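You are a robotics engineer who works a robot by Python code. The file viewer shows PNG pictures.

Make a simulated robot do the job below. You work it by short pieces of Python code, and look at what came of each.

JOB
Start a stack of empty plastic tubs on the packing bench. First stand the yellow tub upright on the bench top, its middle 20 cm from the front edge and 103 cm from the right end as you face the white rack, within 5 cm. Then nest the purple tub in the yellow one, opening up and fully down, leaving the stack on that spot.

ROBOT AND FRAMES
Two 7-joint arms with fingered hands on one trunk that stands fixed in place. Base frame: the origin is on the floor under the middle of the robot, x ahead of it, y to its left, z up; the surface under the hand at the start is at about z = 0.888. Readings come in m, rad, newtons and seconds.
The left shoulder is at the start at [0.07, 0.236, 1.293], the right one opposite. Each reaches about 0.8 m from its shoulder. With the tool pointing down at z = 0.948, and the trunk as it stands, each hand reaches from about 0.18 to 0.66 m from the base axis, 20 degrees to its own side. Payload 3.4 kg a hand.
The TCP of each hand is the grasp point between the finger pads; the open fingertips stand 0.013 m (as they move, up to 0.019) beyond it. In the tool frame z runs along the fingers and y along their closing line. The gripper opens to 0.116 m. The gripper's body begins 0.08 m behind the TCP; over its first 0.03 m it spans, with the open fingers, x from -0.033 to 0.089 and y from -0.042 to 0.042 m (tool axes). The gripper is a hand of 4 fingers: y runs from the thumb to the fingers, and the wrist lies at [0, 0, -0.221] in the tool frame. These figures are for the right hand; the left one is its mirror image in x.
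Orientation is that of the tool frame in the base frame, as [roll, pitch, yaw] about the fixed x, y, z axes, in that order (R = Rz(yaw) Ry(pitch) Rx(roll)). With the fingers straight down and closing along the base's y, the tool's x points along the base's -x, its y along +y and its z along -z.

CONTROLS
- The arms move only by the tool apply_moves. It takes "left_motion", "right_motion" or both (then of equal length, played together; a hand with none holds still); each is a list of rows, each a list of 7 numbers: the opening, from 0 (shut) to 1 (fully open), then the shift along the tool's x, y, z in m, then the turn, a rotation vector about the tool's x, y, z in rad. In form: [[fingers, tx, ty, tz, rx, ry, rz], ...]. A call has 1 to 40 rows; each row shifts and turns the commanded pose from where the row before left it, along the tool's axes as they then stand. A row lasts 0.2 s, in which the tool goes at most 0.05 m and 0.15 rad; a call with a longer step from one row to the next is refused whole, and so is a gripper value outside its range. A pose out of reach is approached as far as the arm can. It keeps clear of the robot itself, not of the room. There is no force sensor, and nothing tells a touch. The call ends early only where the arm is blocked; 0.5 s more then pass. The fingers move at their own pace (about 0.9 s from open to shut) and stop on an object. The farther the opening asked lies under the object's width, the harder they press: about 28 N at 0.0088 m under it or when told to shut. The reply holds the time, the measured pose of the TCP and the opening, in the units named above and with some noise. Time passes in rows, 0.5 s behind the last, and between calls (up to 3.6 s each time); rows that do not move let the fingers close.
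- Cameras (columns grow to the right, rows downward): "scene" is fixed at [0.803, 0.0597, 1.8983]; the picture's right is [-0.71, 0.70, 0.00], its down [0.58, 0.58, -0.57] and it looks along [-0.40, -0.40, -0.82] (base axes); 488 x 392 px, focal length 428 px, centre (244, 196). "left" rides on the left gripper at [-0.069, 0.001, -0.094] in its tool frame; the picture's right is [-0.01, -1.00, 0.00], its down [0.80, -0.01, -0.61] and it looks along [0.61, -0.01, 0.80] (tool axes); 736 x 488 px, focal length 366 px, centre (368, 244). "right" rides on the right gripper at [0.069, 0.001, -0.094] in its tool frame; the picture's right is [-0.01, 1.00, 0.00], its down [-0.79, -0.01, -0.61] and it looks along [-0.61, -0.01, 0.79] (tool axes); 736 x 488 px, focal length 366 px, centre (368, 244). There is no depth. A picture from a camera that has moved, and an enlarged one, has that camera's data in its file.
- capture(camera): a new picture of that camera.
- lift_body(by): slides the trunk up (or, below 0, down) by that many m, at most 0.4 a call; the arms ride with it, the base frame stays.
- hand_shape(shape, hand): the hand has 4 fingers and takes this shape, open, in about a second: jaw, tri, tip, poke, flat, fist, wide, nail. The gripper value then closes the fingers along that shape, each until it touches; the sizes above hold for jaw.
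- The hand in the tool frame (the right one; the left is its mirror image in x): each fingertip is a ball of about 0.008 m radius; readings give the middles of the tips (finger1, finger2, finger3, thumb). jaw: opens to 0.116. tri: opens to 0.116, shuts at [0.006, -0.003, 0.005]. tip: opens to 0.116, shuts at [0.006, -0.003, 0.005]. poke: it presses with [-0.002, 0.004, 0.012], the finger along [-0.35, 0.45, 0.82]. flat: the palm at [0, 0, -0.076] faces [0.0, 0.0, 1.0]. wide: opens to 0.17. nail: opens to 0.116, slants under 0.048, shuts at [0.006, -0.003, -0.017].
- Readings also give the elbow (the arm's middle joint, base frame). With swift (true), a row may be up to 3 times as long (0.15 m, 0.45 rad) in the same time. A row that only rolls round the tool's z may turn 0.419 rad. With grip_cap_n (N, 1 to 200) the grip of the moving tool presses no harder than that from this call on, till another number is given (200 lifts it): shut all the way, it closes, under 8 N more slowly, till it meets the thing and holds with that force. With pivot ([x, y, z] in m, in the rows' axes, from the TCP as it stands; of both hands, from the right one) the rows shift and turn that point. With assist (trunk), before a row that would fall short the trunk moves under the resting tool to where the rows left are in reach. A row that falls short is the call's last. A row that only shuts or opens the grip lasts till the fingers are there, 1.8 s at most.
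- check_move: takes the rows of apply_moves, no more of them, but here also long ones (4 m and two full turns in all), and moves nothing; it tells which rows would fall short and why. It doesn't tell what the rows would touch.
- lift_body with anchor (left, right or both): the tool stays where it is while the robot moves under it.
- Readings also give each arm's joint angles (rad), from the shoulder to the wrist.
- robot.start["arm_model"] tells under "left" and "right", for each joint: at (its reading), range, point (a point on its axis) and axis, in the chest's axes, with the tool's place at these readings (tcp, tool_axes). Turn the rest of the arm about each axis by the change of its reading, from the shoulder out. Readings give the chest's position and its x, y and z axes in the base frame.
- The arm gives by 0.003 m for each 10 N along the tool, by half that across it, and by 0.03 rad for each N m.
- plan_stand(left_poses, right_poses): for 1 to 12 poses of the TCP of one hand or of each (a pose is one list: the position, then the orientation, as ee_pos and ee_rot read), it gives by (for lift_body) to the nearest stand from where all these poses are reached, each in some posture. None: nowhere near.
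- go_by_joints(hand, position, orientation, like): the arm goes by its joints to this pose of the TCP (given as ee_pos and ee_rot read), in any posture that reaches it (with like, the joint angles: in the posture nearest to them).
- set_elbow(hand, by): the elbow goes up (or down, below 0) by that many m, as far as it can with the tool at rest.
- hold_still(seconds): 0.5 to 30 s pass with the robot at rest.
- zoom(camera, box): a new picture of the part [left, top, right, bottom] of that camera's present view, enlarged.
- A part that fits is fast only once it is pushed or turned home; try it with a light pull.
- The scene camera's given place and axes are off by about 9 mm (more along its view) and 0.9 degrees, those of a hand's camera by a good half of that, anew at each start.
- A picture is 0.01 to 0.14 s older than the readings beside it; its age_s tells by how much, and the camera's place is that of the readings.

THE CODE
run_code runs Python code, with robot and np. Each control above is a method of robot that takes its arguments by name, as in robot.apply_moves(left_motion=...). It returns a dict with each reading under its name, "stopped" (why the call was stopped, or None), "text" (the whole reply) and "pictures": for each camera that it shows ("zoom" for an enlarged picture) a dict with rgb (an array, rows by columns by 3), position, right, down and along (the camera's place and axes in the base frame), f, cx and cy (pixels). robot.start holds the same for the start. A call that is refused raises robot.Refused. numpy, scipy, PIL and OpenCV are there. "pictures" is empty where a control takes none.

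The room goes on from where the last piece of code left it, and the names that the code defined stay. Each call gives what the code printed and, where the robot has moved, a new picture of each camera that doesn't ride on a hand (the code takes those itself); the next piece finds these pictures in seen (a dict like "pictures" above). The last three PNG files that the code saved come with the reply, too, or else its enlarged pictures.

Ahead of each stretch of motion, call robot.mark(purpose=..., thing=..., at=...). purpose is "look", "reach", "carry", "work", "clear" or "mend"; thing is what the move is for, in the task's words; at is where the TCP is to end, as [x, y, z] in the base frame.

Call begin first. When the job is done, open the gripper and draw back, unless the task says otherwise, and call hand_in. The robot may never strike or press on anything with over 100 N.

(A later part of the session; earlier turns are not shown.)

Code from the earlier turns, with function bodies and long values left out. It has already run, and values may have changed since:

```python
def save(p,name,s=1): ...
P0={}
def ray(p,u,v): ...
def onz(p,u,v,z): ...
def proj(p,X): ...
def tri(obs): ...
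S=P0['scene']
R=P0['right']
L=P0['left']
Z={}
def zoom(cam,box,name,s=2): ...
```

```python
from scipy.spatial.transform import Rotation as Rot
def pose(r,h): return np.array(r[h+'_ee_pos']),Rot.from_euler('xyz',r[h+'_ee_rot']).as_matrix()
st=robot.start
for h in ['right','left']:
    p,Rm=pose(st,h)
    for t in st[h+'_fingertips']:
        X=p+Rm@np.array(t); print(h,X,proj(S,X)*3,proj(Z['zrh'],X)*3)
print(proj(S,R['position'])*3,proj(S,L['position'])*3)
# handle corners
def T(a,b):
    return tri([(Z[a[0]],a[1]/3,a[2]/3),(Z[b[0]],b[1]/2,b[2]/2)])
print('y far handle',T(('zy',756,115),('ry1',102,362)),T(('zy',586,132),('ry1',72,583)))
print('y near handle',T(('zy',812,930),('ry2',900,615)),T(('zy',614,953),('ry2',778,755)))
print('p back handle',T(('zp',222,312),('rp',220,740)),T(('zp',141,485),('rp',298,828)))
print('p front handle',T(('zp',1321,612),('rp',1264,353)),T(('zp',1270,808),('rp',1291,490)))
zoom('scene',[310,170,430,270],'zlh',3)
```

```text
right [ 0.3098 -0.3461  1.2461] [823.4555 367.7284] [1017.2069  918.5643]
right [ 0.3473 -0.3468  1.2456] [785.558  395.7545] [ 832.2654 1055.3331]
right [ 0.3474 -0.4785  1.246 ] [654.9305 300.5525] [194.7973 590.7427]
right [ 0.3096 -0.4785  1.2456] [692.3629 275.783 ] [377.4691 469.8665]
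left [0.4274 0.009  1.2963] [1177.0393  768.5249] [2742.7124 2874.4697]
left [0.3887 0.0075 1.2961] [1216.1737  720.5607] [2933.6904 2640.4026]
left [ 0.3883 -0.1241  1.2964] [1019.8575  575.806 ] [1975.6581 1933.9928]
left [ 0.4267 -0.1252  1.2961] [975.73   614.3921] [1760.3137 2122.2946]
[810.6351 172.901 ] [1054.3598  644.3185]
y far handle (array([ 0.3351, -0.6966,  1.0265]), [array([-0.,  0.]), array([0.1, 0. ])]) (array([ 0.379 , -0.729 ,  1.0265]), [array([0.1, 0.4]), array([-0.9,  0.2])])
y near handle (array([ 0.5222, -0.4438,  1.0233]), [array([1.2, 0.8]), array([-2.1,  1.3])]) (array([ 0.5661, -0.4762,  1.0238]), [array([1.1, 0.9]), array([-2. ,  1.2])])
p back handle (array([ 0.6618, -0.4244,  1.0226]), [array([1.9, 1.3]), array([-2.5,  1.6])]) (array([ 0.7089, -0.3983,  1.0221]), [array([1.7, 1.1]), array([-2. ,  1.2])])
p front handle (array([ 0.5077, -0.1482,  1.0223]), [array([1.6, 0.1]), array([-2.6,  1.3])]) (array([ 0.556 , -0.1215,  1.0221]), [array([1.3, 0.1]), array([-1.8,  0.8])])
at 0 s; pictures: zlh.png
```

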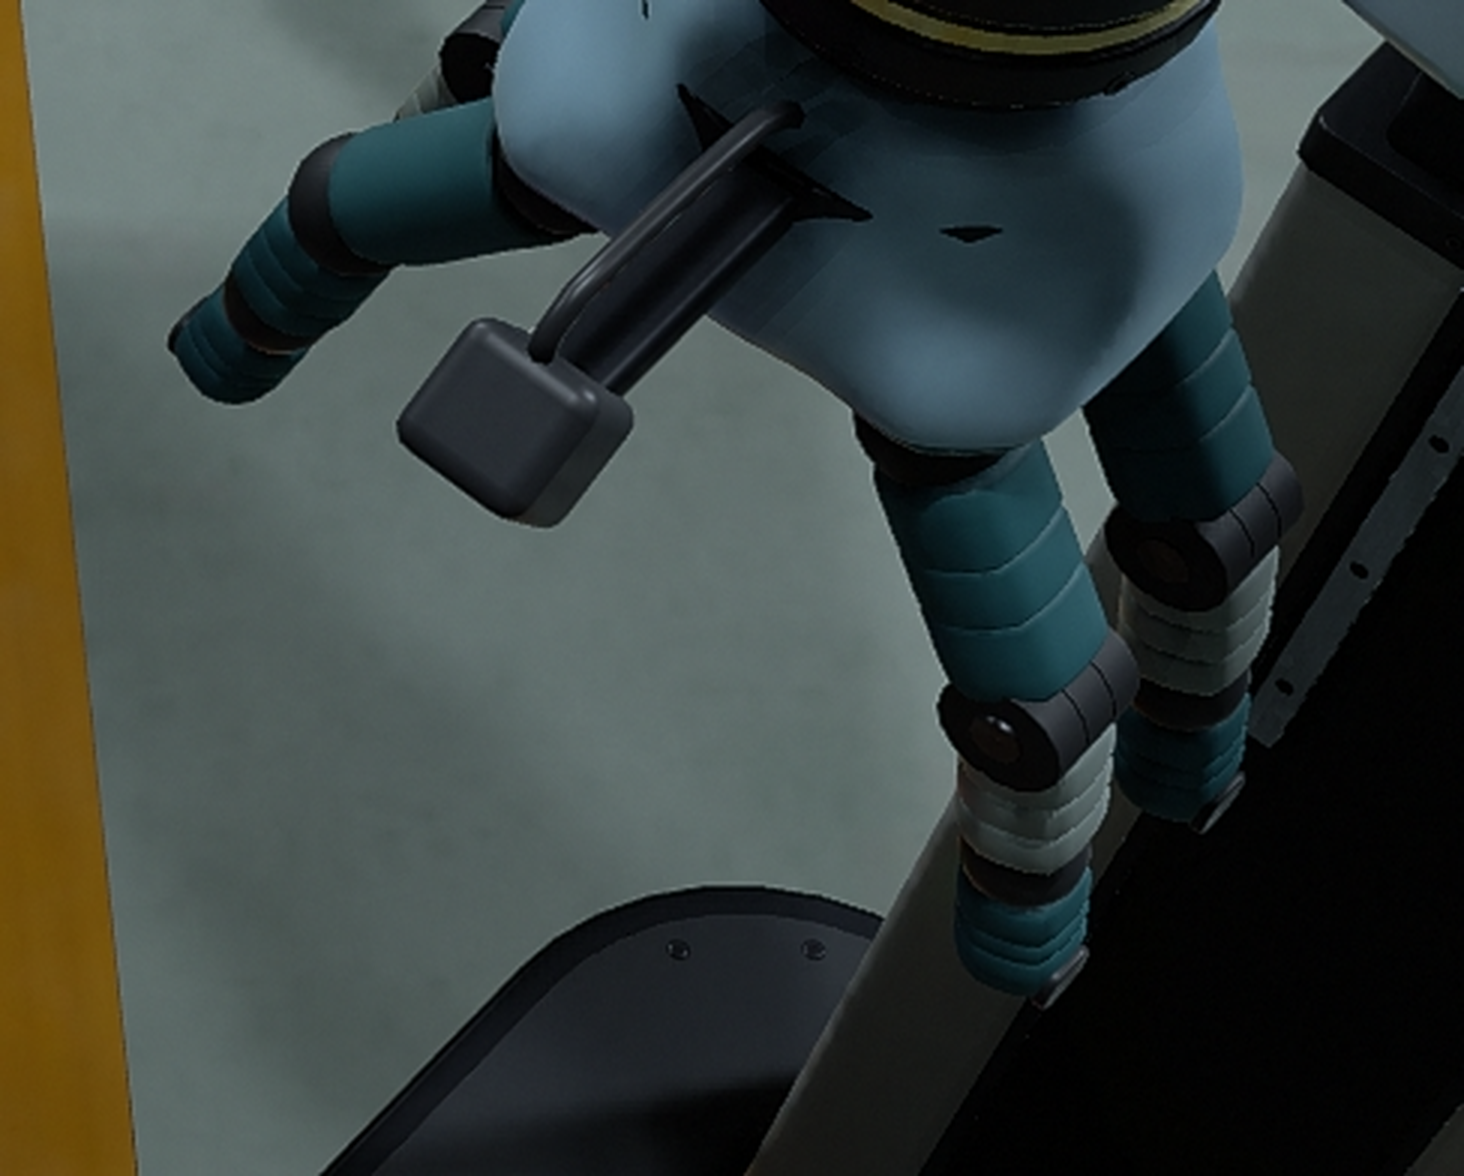

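```python
from scipy.spatial.transform import Slerp
def Rdown(yaw_deg):
    # tool pointing down, turned by yaw (ccw from above) from the start orientation
    return Rot.from_euler('z',np.radians(yaw_deg)).as_matrix()@np.diag([-1.,1,-1])
CMD={h:pose(st,h) for h in ['left','right']}
def rows_from(h,poses,grips):
    p,Rm=CMD[h];rows=[]
    for (q,Q),g in zip(poses,grips):
        rows.append([float(g)]+list(map(float,Rm.T@(q-p)))+list(map(float,Rot.from_matrix(Rm.T@Q).as_rotvec())))
        p,Rm=q,Q
    return rows
def ease(n,a=0.3):
    # trapezoid speed profile, n samples
    t=(np.arange(200)+.5)/200; v=np.minimum(1,np.minimum(t,1-t)/a); s=np.r_[0,np.cumsum(v)];s/=s[-1]
    return np.interp(np.arange(1,n+1)/n,np.linspace(0,1,201),s)
def line(a,b,n,e=0.3):
    sl=Slerp([0,1],Rot.from_matrix([a[1],b[1]]))
    return [(a[0]+(b[0]-a[0])*s,sl(min(s,1)).as_matrix()) for s in ease(n,e)]
def brief(r,h):
    print(h,'t',r['time_s'],'stop',r['stopped'],r[h+'_ee_pos'],r[h+'_ee_rot'],'w',r[h+'_gripper_width'],'q',r[h+'_joint angles'],'elb',r[h+'_elbow'],'chest',r['chest position'])
goal=(CMD['left'][0].copy(),Rdown(50))
ps=line(CMD['left'],goal,8,0.22)
rows=rows_from('left',ps,[1]*8)
print(np.array(rows))
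c=robot.check_move(left_motion=rows);print(c['text'])
```

```text
[[ 1.      0.      0.      0.      0.     -0.     -0.0398]
 [ 1.      0.      0.      0.      0.0001 -0.0001 -0.117 ]
 [ 1.      0.      0.      0.      0.0002 -0.0001 -0.1399]
 [ 1.      0.      0.      0.      0.0002 -0.0001 -0.1399]
 [ 1.      0.      0.      0.      0.0002 -0.0001 -0.1399]
 [ 1.      0.      0.      0.      0.0002 -0.0001 -0.1399]
 [ 1.      0.      0.      0.      0.0001 -0.0001 -0.117 ]
 [ 1.      0.      0.      0.      0.     -0.     -0.0398]]
every row is in reach
left fingertips at the last pose, as now bent (base frame): [[0.368, -0.001, 1.297], [0.343, -0.03, 1.297], [0.445, -0.115, 1.297], [0.469, -0.086, 1.297]]
at 0 s; pictures: scene
```

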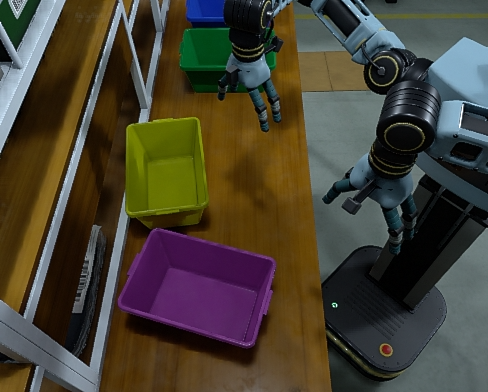

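```python
zoom('left',[260,40,440,160],'l0a');zoom('left',[440,250,620,450],'l0b');zoom('left',[560,130,736,330],'l0c')
zoom('scene',[310,270,450,385],'sbase',3);zoom('scene',[280,0,400,100],'sfloor',3)
zoom('scene',[140,0,240,100],'sblue',3)
Rg=Rdown(50)@Rot.from_rotvec([0,np.radians(12),0]).as_matrix()
print(Rg@np.array([0.61,-0.01,0.8]))
goal=(CMD['left'][0].copy(),Rg)
ps=line(CMD['left'],goal,8,0.22)
rows=rows_from('left',ps,[1]*8)
c=robot.check_move(left_motion=rows);print(c['text'],np.linalg.norm(np.array(rows)[:,4:],axis=1))
if 'every row is in reach' in c['text']:
    robot.mark(purpose='look',thing='right end of the bench',at=list(map(float,goal[0])))
    r=robot.apply_moves(left_motion=rows);CMD['left']=goal;brief(r,'left');RL1=r
    L1=robot.capture(camera='left')['pictures']['left'];save(L1,'left1.png',2)
```

```text
[-0.4828 -0.5909 -0.6557]
every row is in reach
left fingertips at the last pose, as now bent (base frame): [[0.367, -0.002, 1.293], [0.343, -0.031, 1.301], [0.444, -0.115, 1.301], [0.468, -0.087, 1.293]] [0.0408 0.1201 0.1436 0.1436 0.1436 0.1436 0.1201 0.0408]
left t 2.9 stop None [0.4059, -0.0588, 1.3027] [3.14, -0.205, -2.266] w 0.116 q [2.407, 0.073, -1.962, 1.272, -0.501, 1.525, 0.337] elb [0.264, 0.2312, 1.4882] chest [0.0025, -0.0026, 1.2933]
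at 3 s; pictures: scene, sfloor.png, sblue.png, left1.png
```

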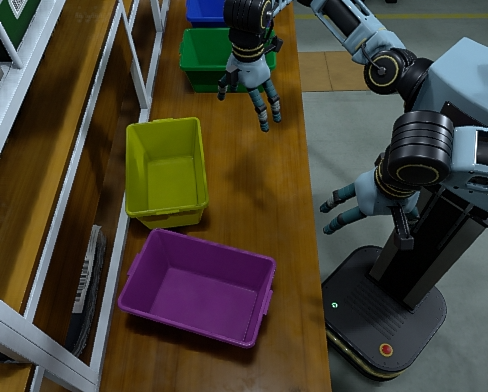

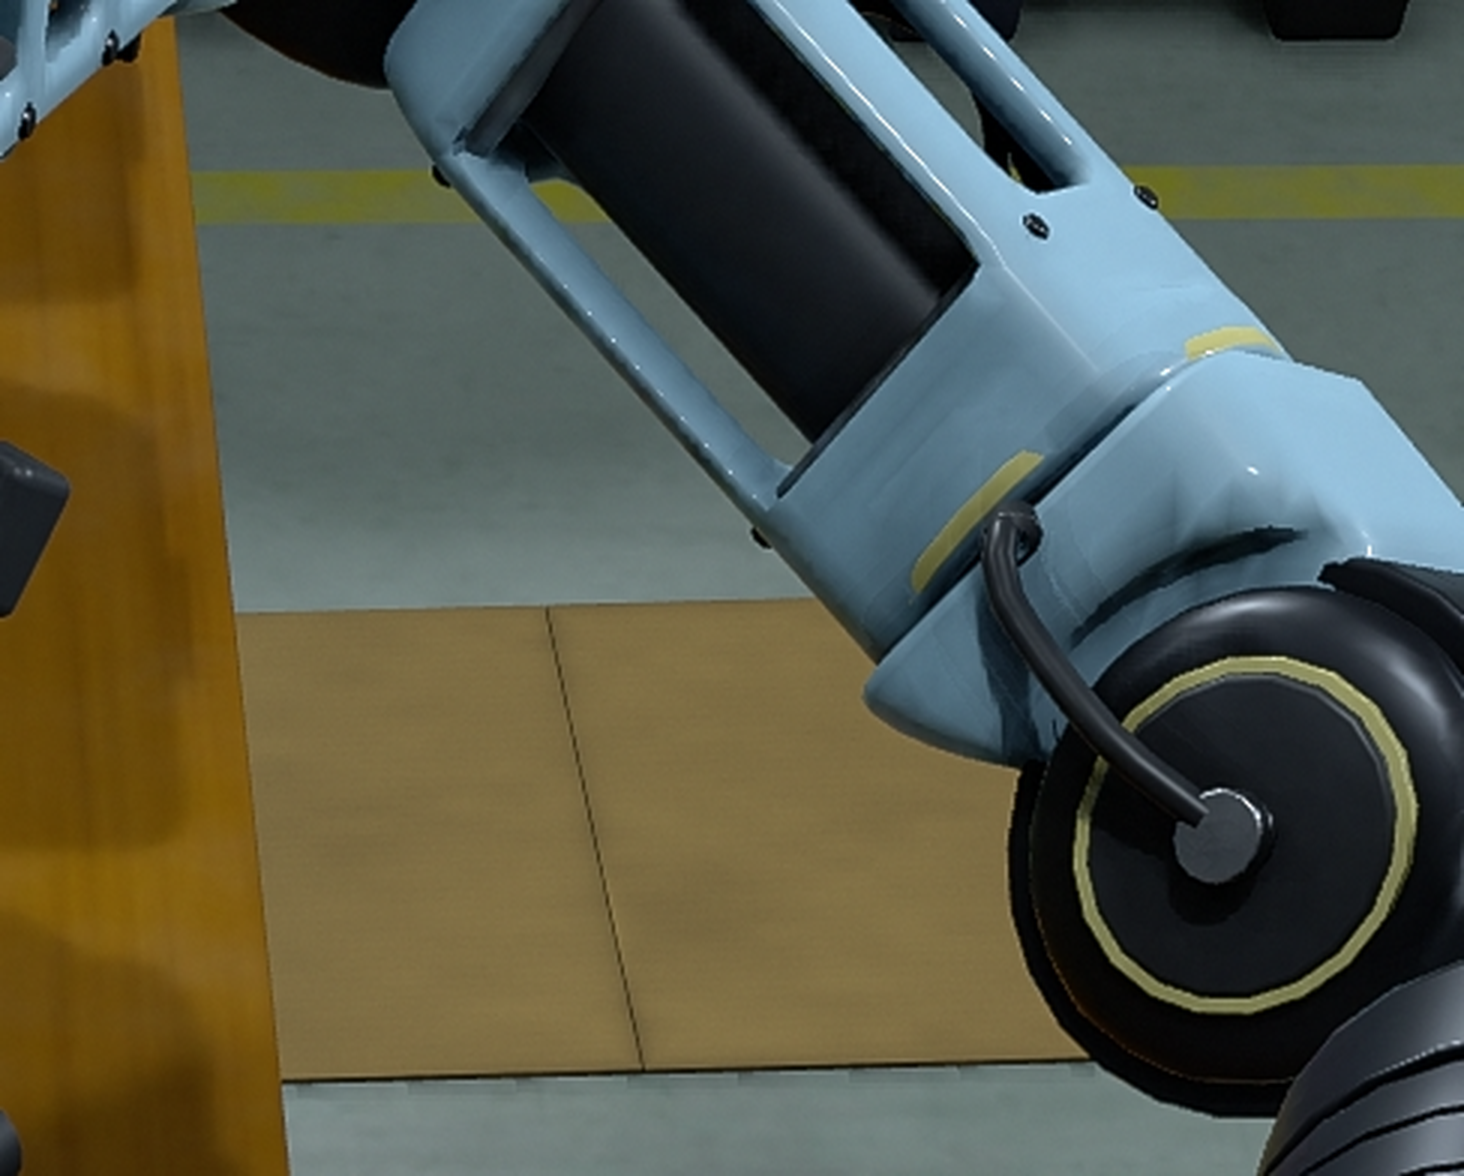

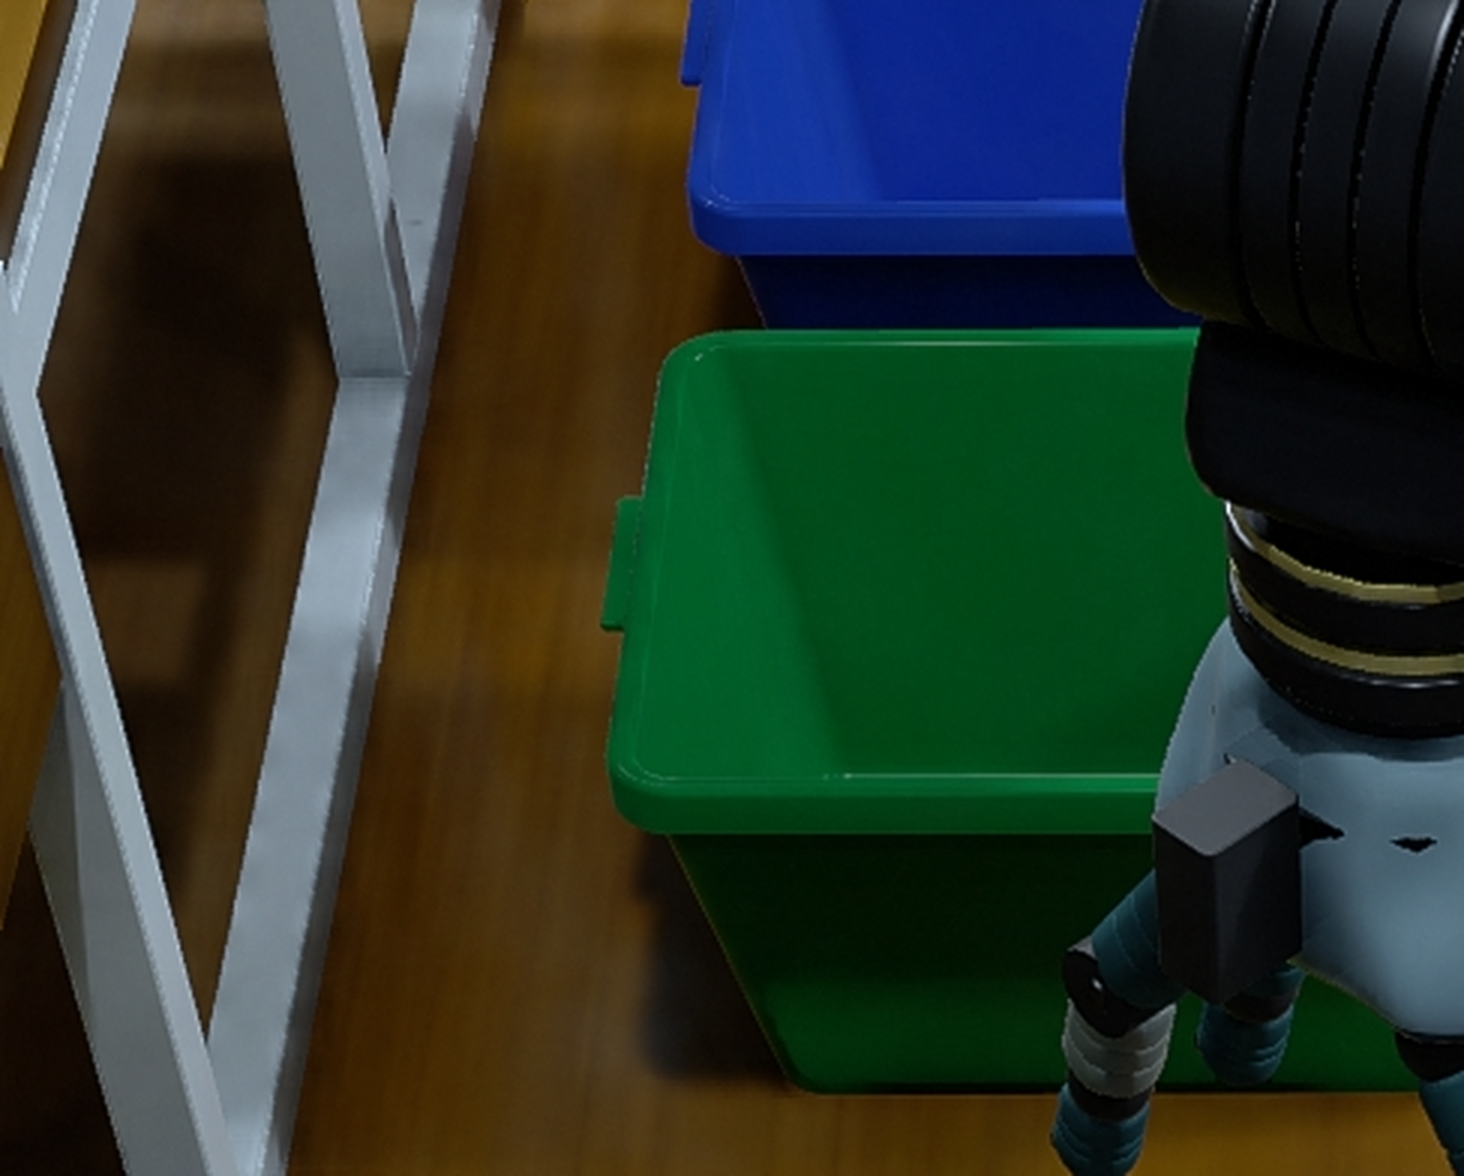

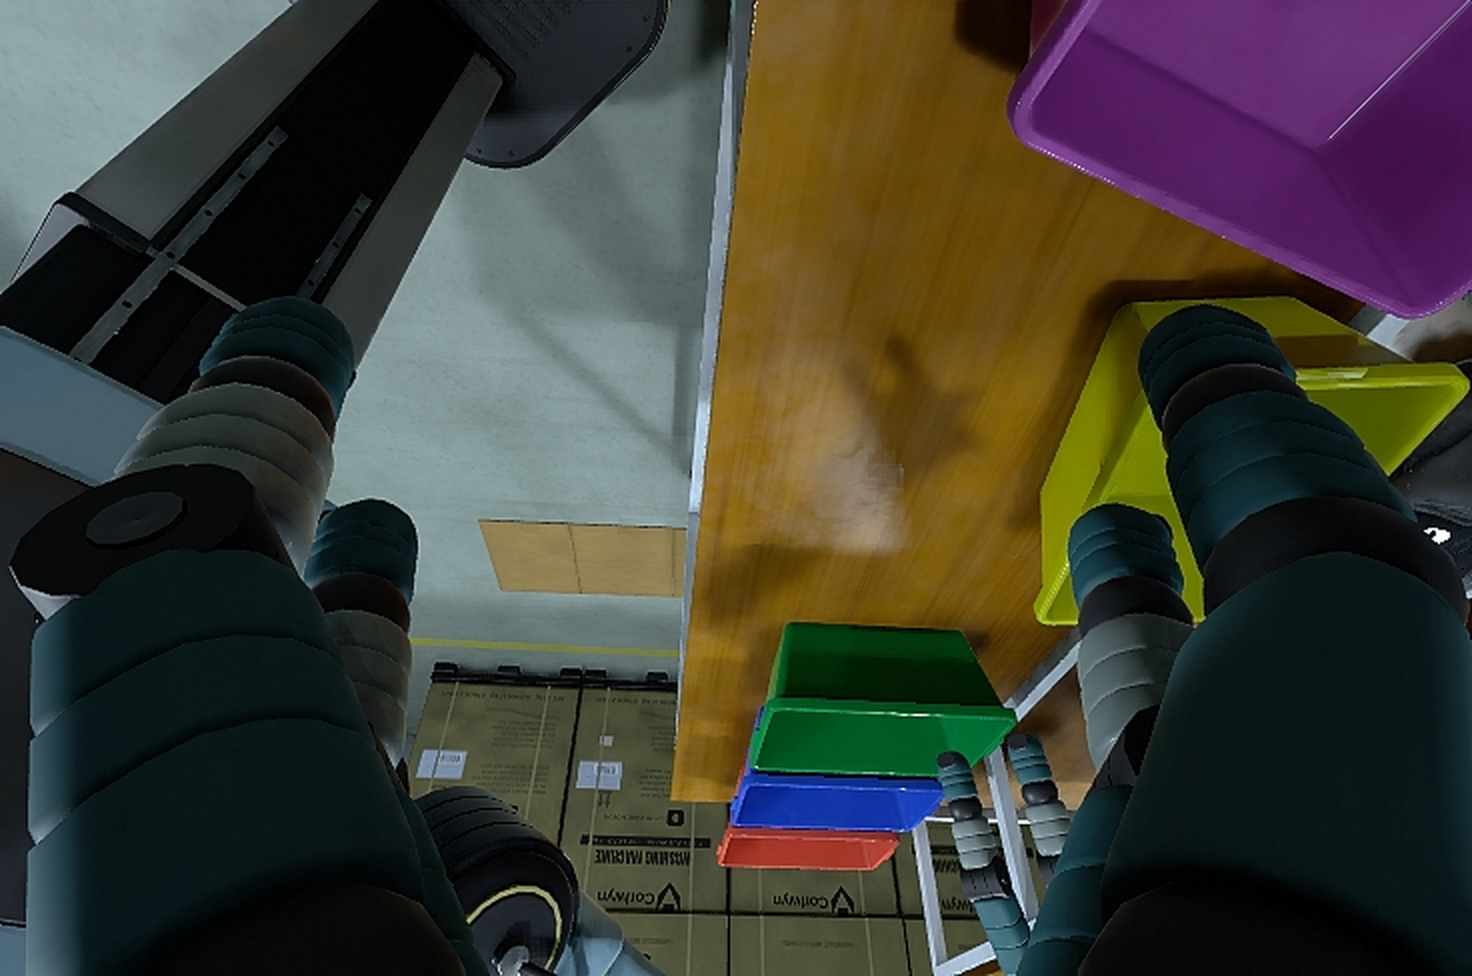

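```python
print(onz(L1,672/2,800/2,0.888))
zoom('left',[325,350,475,450],'l1end')
zoom('left',[215,245,365,345],'l1floor')
zoom('left',[420,300,570,400],'l1green')
for n in ['l1end','l1floor','l1green']: print(Z[n]['position'],Z[n]['along'])
print(L1['position'],L1['along'])
```

```text
[-0.6192 -1.0987  0.888 ]
[0.4622 0.0095 1.3803] [-0.4824 -0.5833 -0.6535]
[0.4622 0.0095 1.3803] [-0.4824 -0.5833 -0.6535]
[0.4622 0.0095 1.3803] [-0.4824 -0.5833 -0.6535]
[0.4622 0.0095 1.3803] [-0.4824 -0.5833 -0.6535]
at 3 s; pictures: l1end.png, l1floor.png, l1green.png
```

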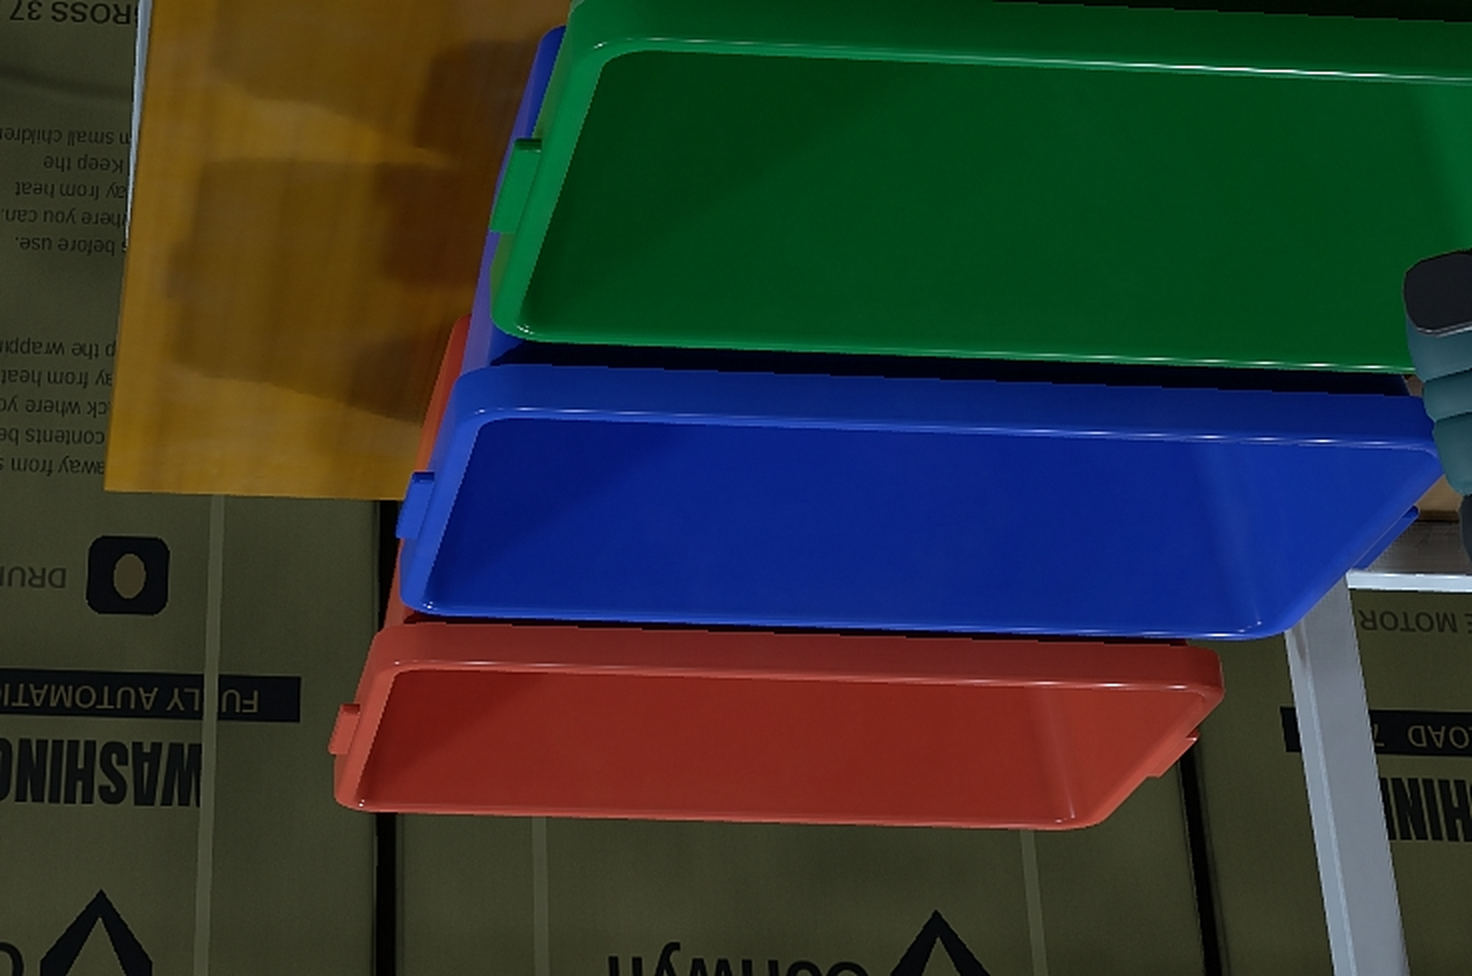

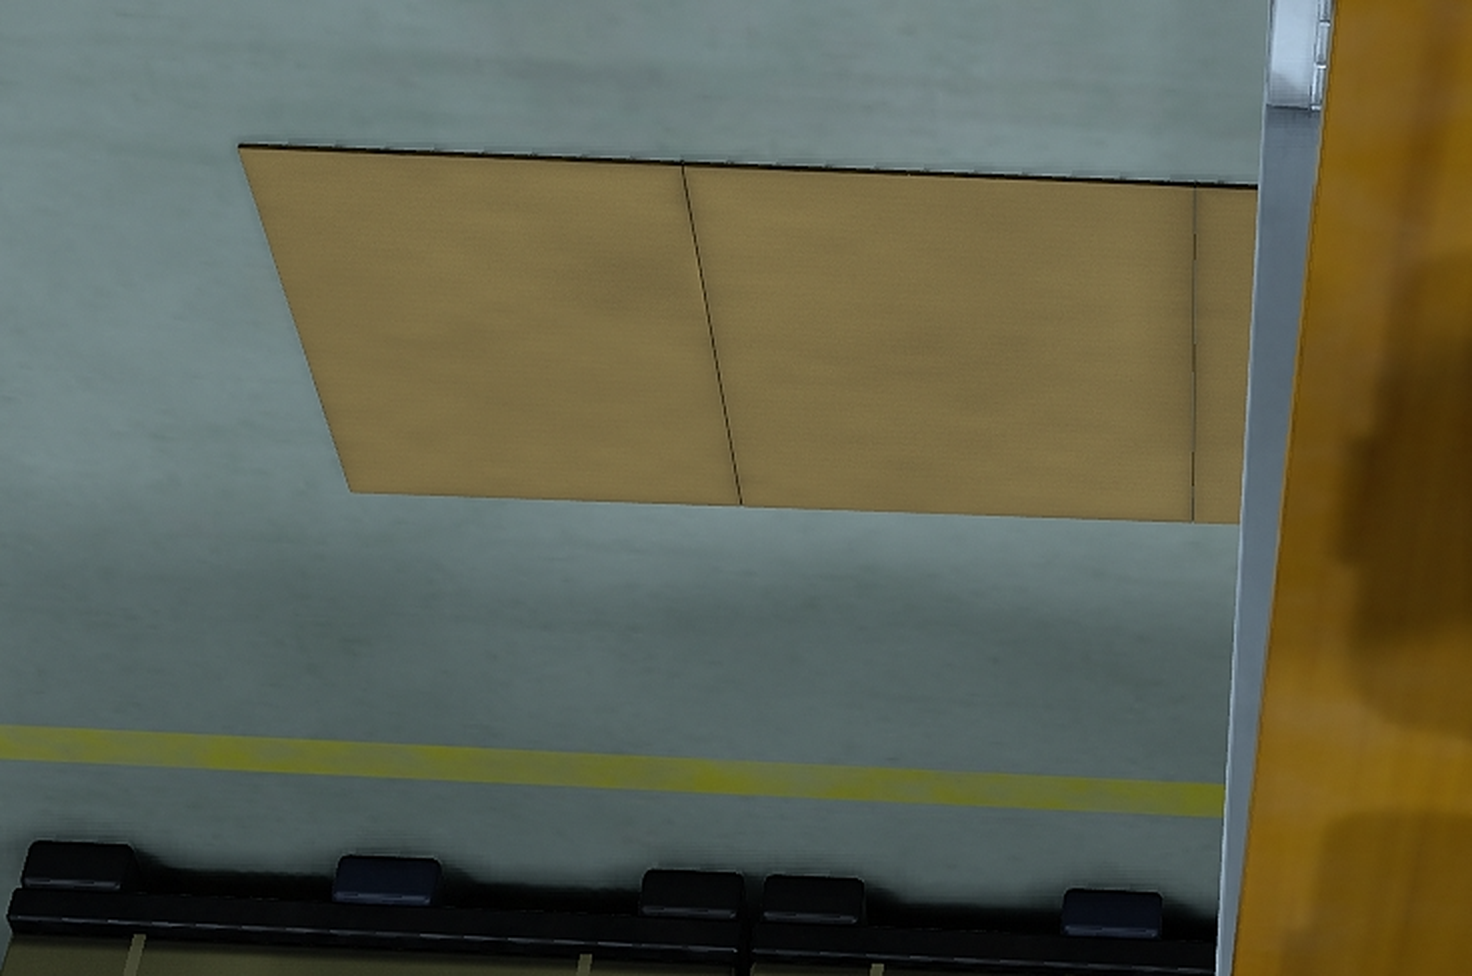

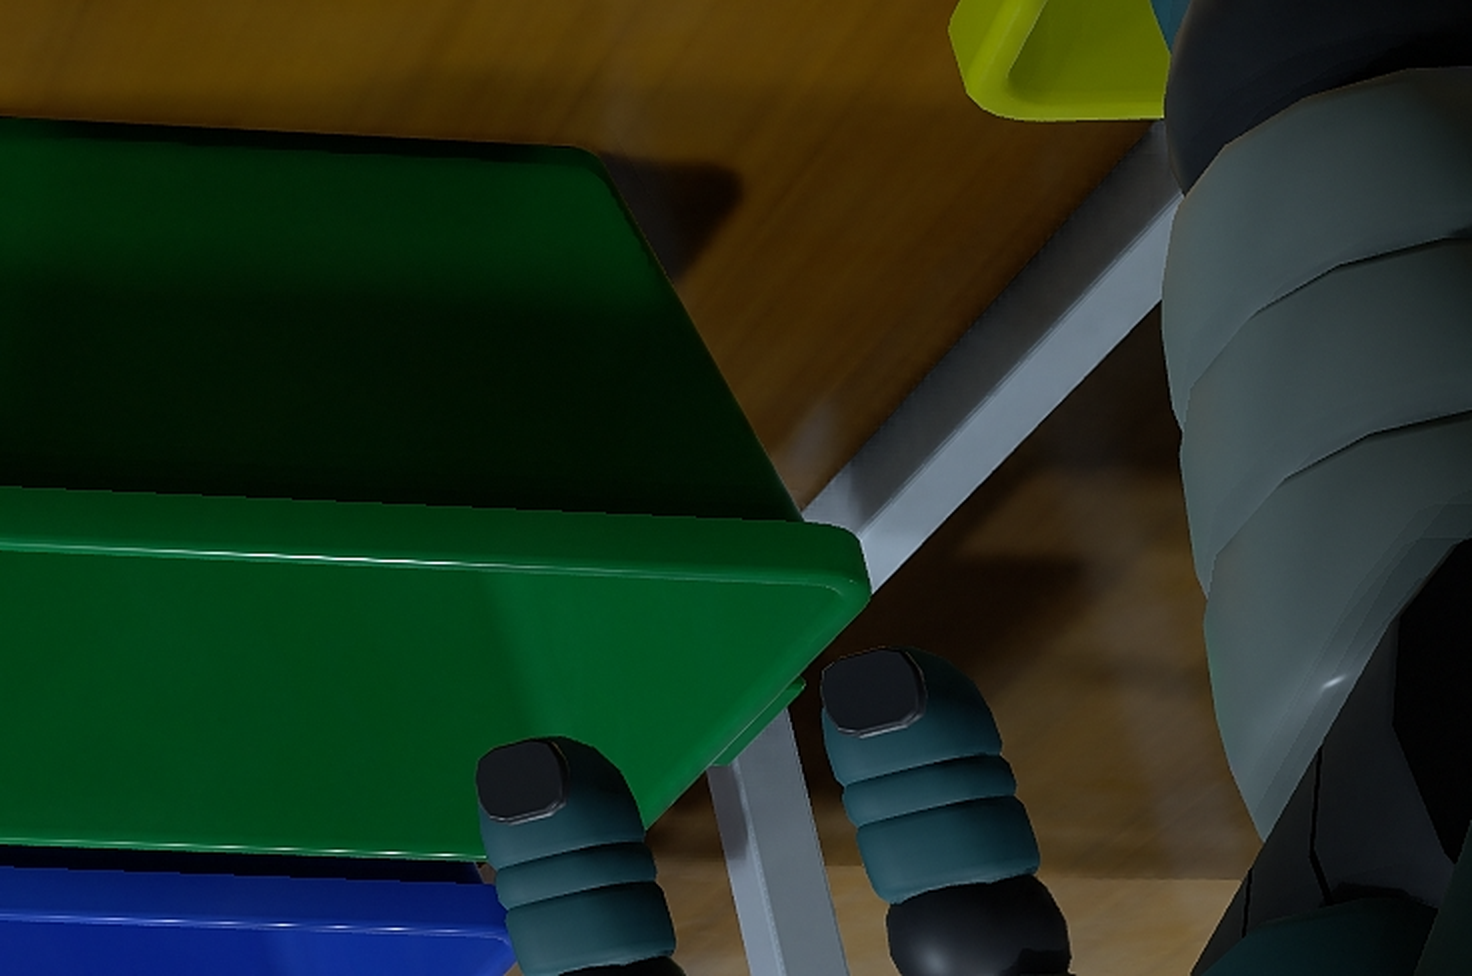

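```python
save(Z['l0a'],'v1.png',2);save(Z['sbase'],'v2.png',3);save(Z['l0b'],'v3.png',2)
```

```text
at 3 s; pictures: v1.png, v2.png, v3.png
```

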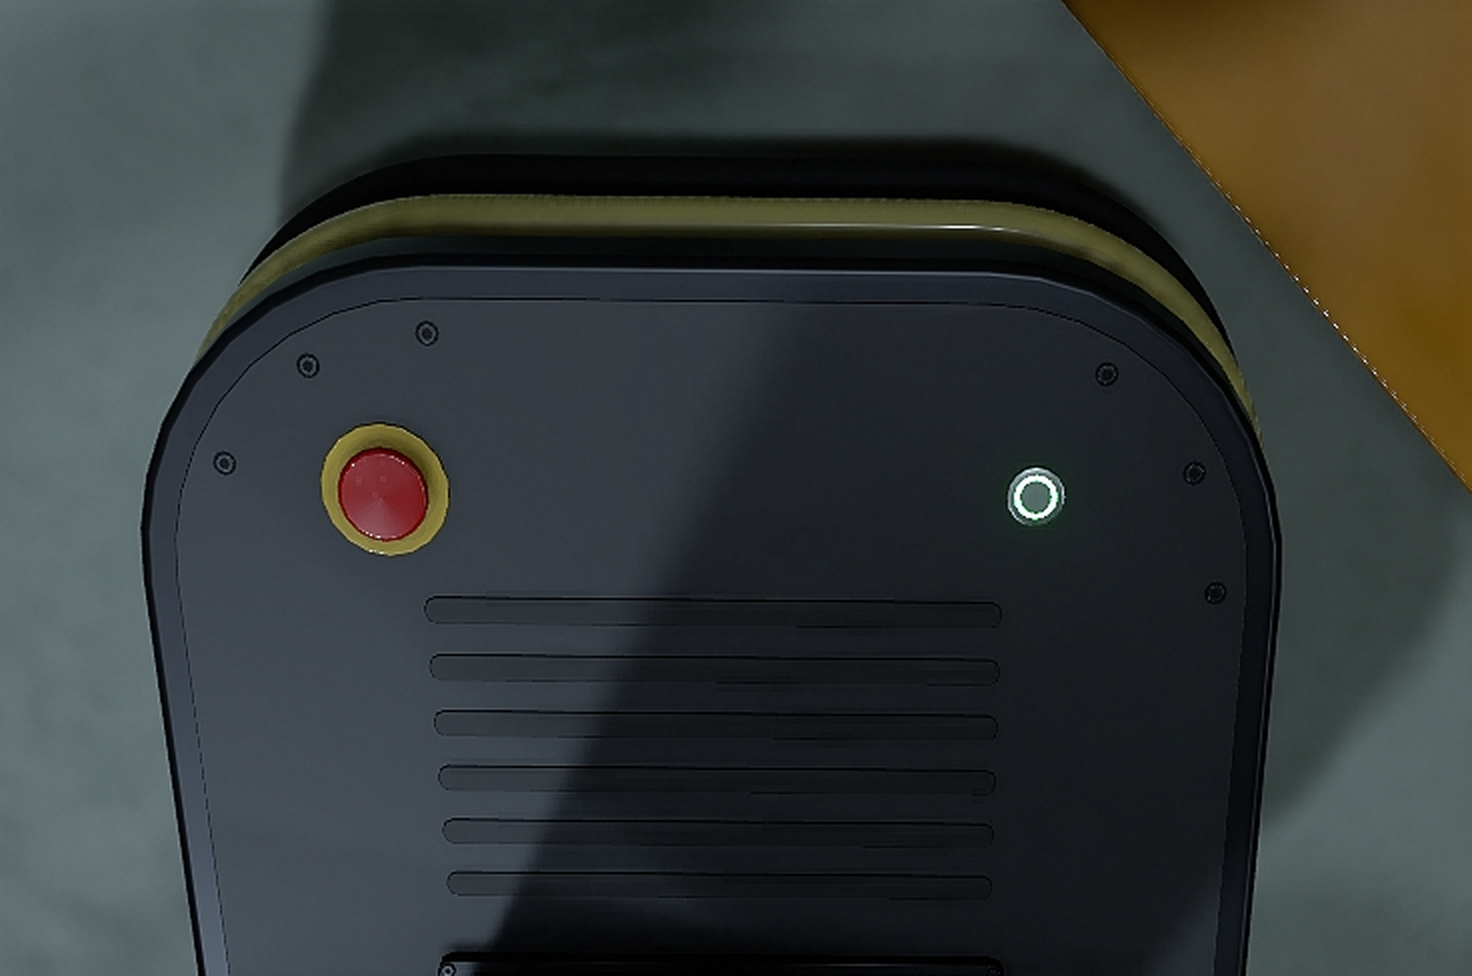

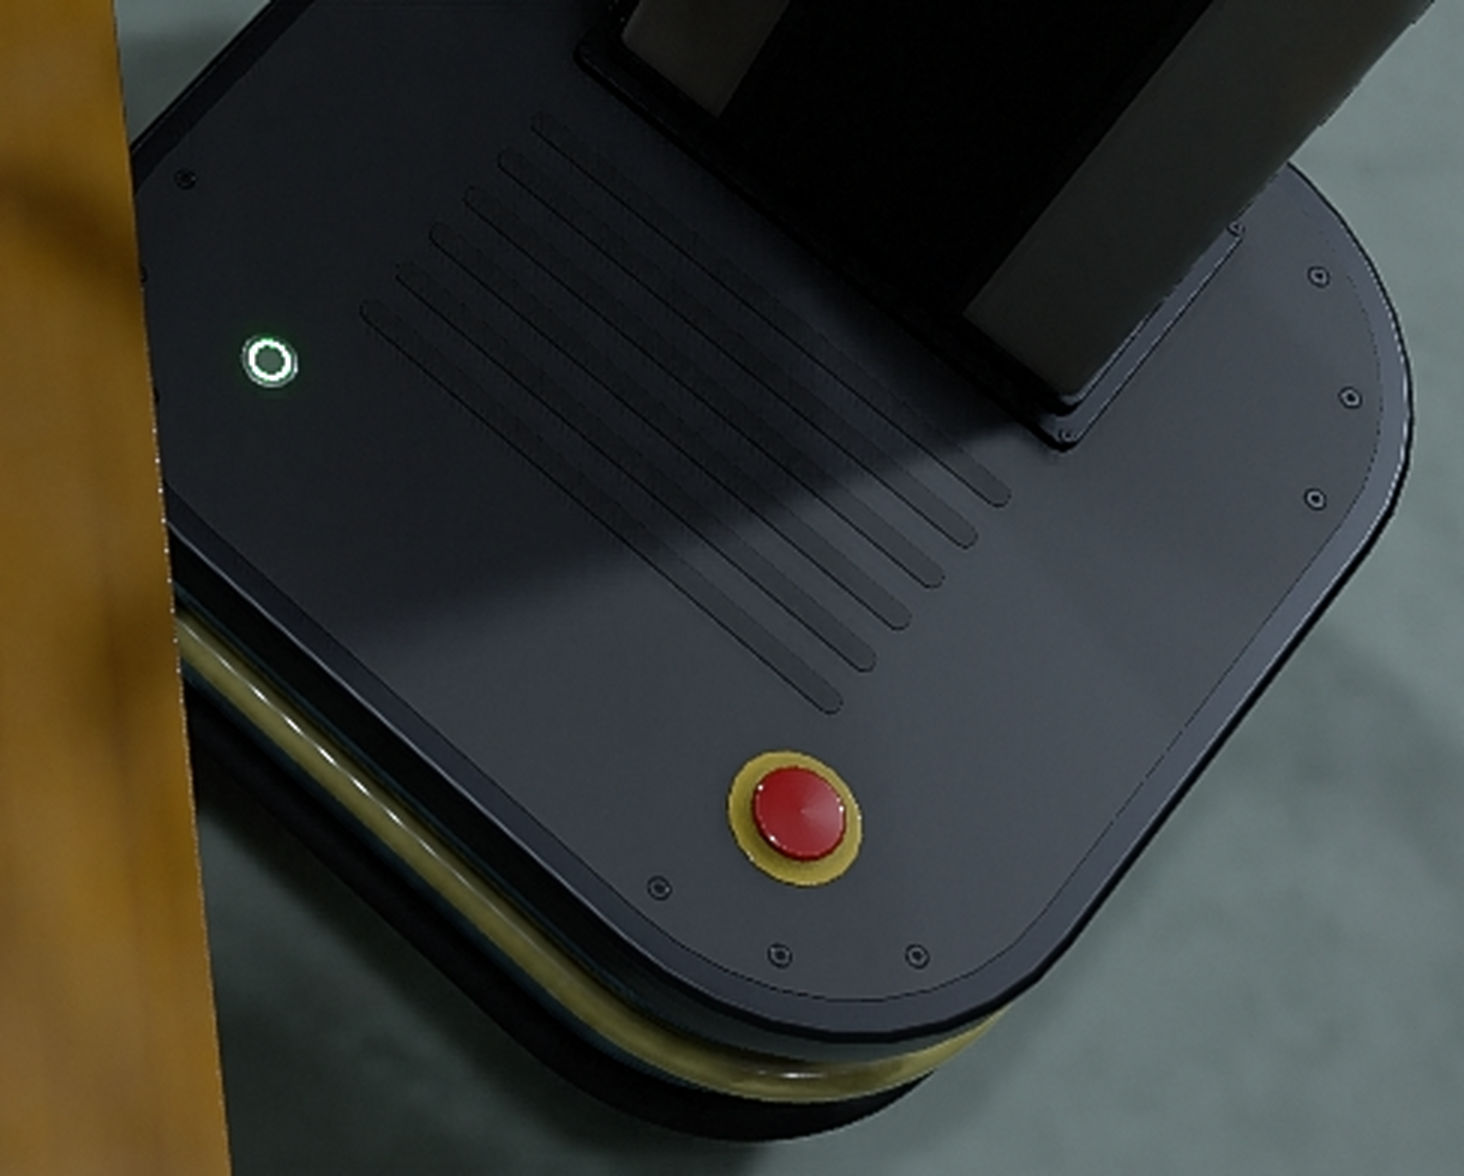

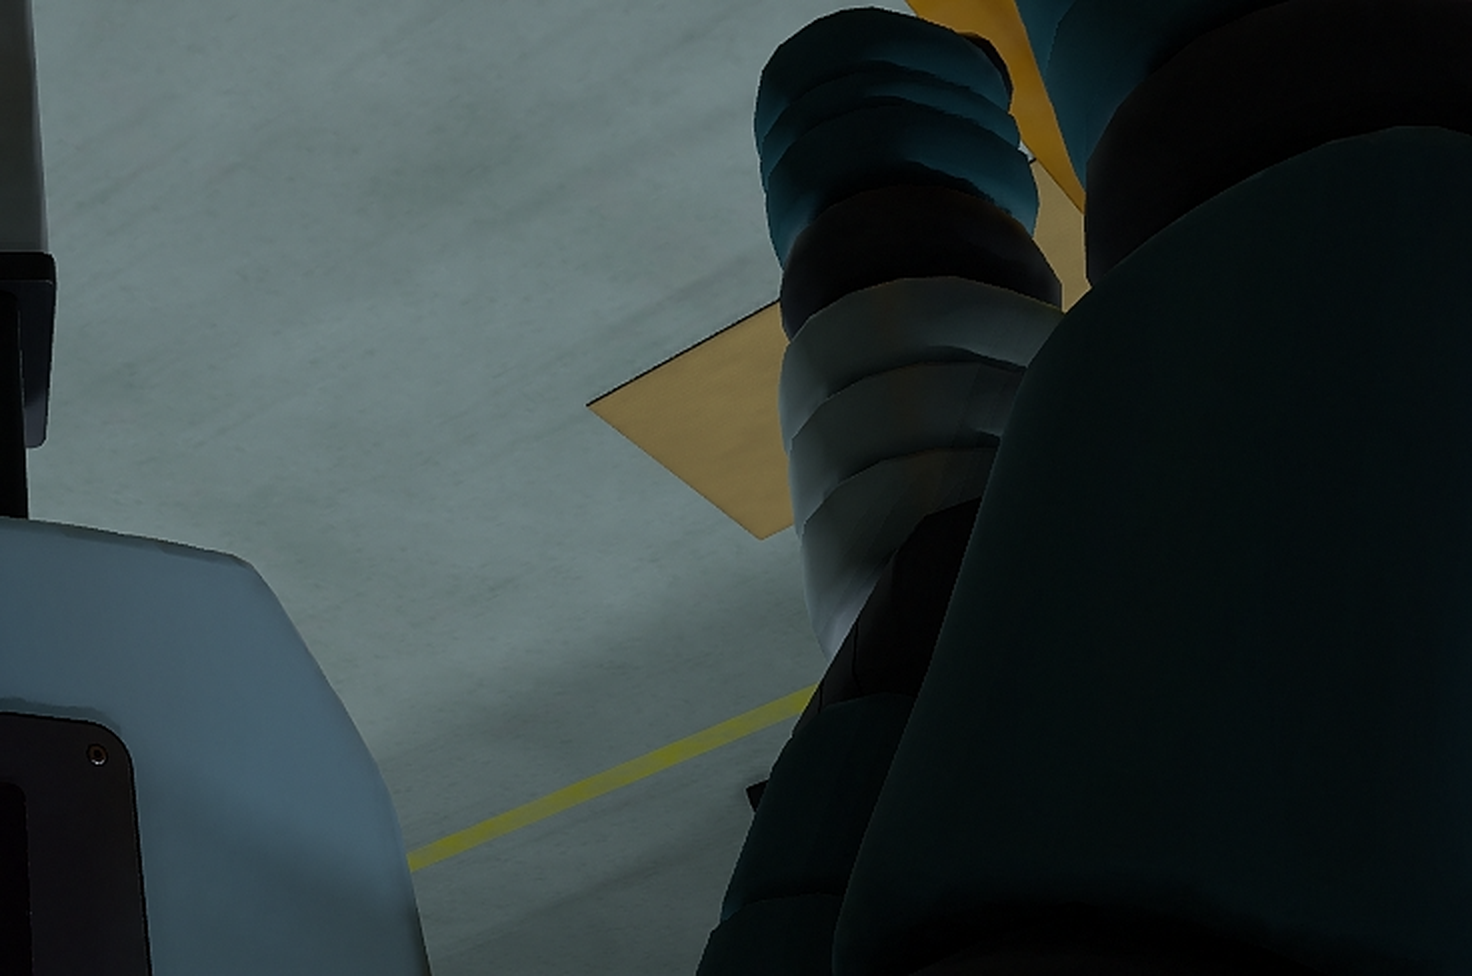

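```python
from scipy.optimize import least_squares
import cv2
Z['S']=S;Z['R']=R;Z['L']=L;Z['L1']=L1
grp={}
for n in Z:
    p=np.array(Z[n]['position'])
    grp[n]='S' if np.allclose(p,S['position']) else 'R0' if np.allclose(p,R['position'],atol=2e-3) else 'L0' if np.allclose(p,L['position'],atol=2e-3) else 'L1'
print(grp)
def adj(p,d):
    B=np.array([p['right'],p['down'],p['along']]).T
    U,_,Vt=np.linalg.svd(B);B=U@Vt
    B2=B@Rot.from_rotvec(d[3:]).as_matrix()
    return dict(position=np.array(p['position'])+B@d[:3],right=B2[:,0],down=B2[:,1],along=B2[:,2],f=p['f'],cx=p['cx'],cy=p['cy'],rgb=p.get('rgb'))
def o(n,u,v):
    s=3 if grp[n]=='S' else 2
    return (n,u/s,v/s)
for uv in [(643,1069),(547,607)]: print(onz(Z['sfloor'],uv[0]/3,uv[1]/3,0.005))
for uv in [(682,163),(742,505),(1195,186),(1193,521)]: print(onz(Z['l1floor'],uv[0]/2,uv[1]/2,0.005))
```

```text
{'zy': 'S', 'zp': 'S', 'zt': 'S', 'ry1': 'R0', 'ry2': 'R0', 'rp': 'R0', 'zrh': 'S', 'zlh': 'S', 'l0a': 'L0', 'l0b': 'L0', 'l0c': 'L0', 'sbase': 'S', 'sfloor': 'S', 'sblue': 'S', 'l1end': 'L1', 'l1floor': 'L1', 'l1green': 'L1', 'S': 'S', 'R': 'R0', 'L': 'L0', 'L1': 'L1'}
[-1.1001 -1.0462  0.005 ]
[-1.3752 -1.3375  0.005 ]
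[-1.0532 -1.0241  0.005 ]
[-1.3222 -1.3116  0.005 ]
[-0.8203 -1.2437  0.005 ]
[-1.0883 -1.5283  0.005 ]
at 3 s; pictures: none, as the robot has not moved
```

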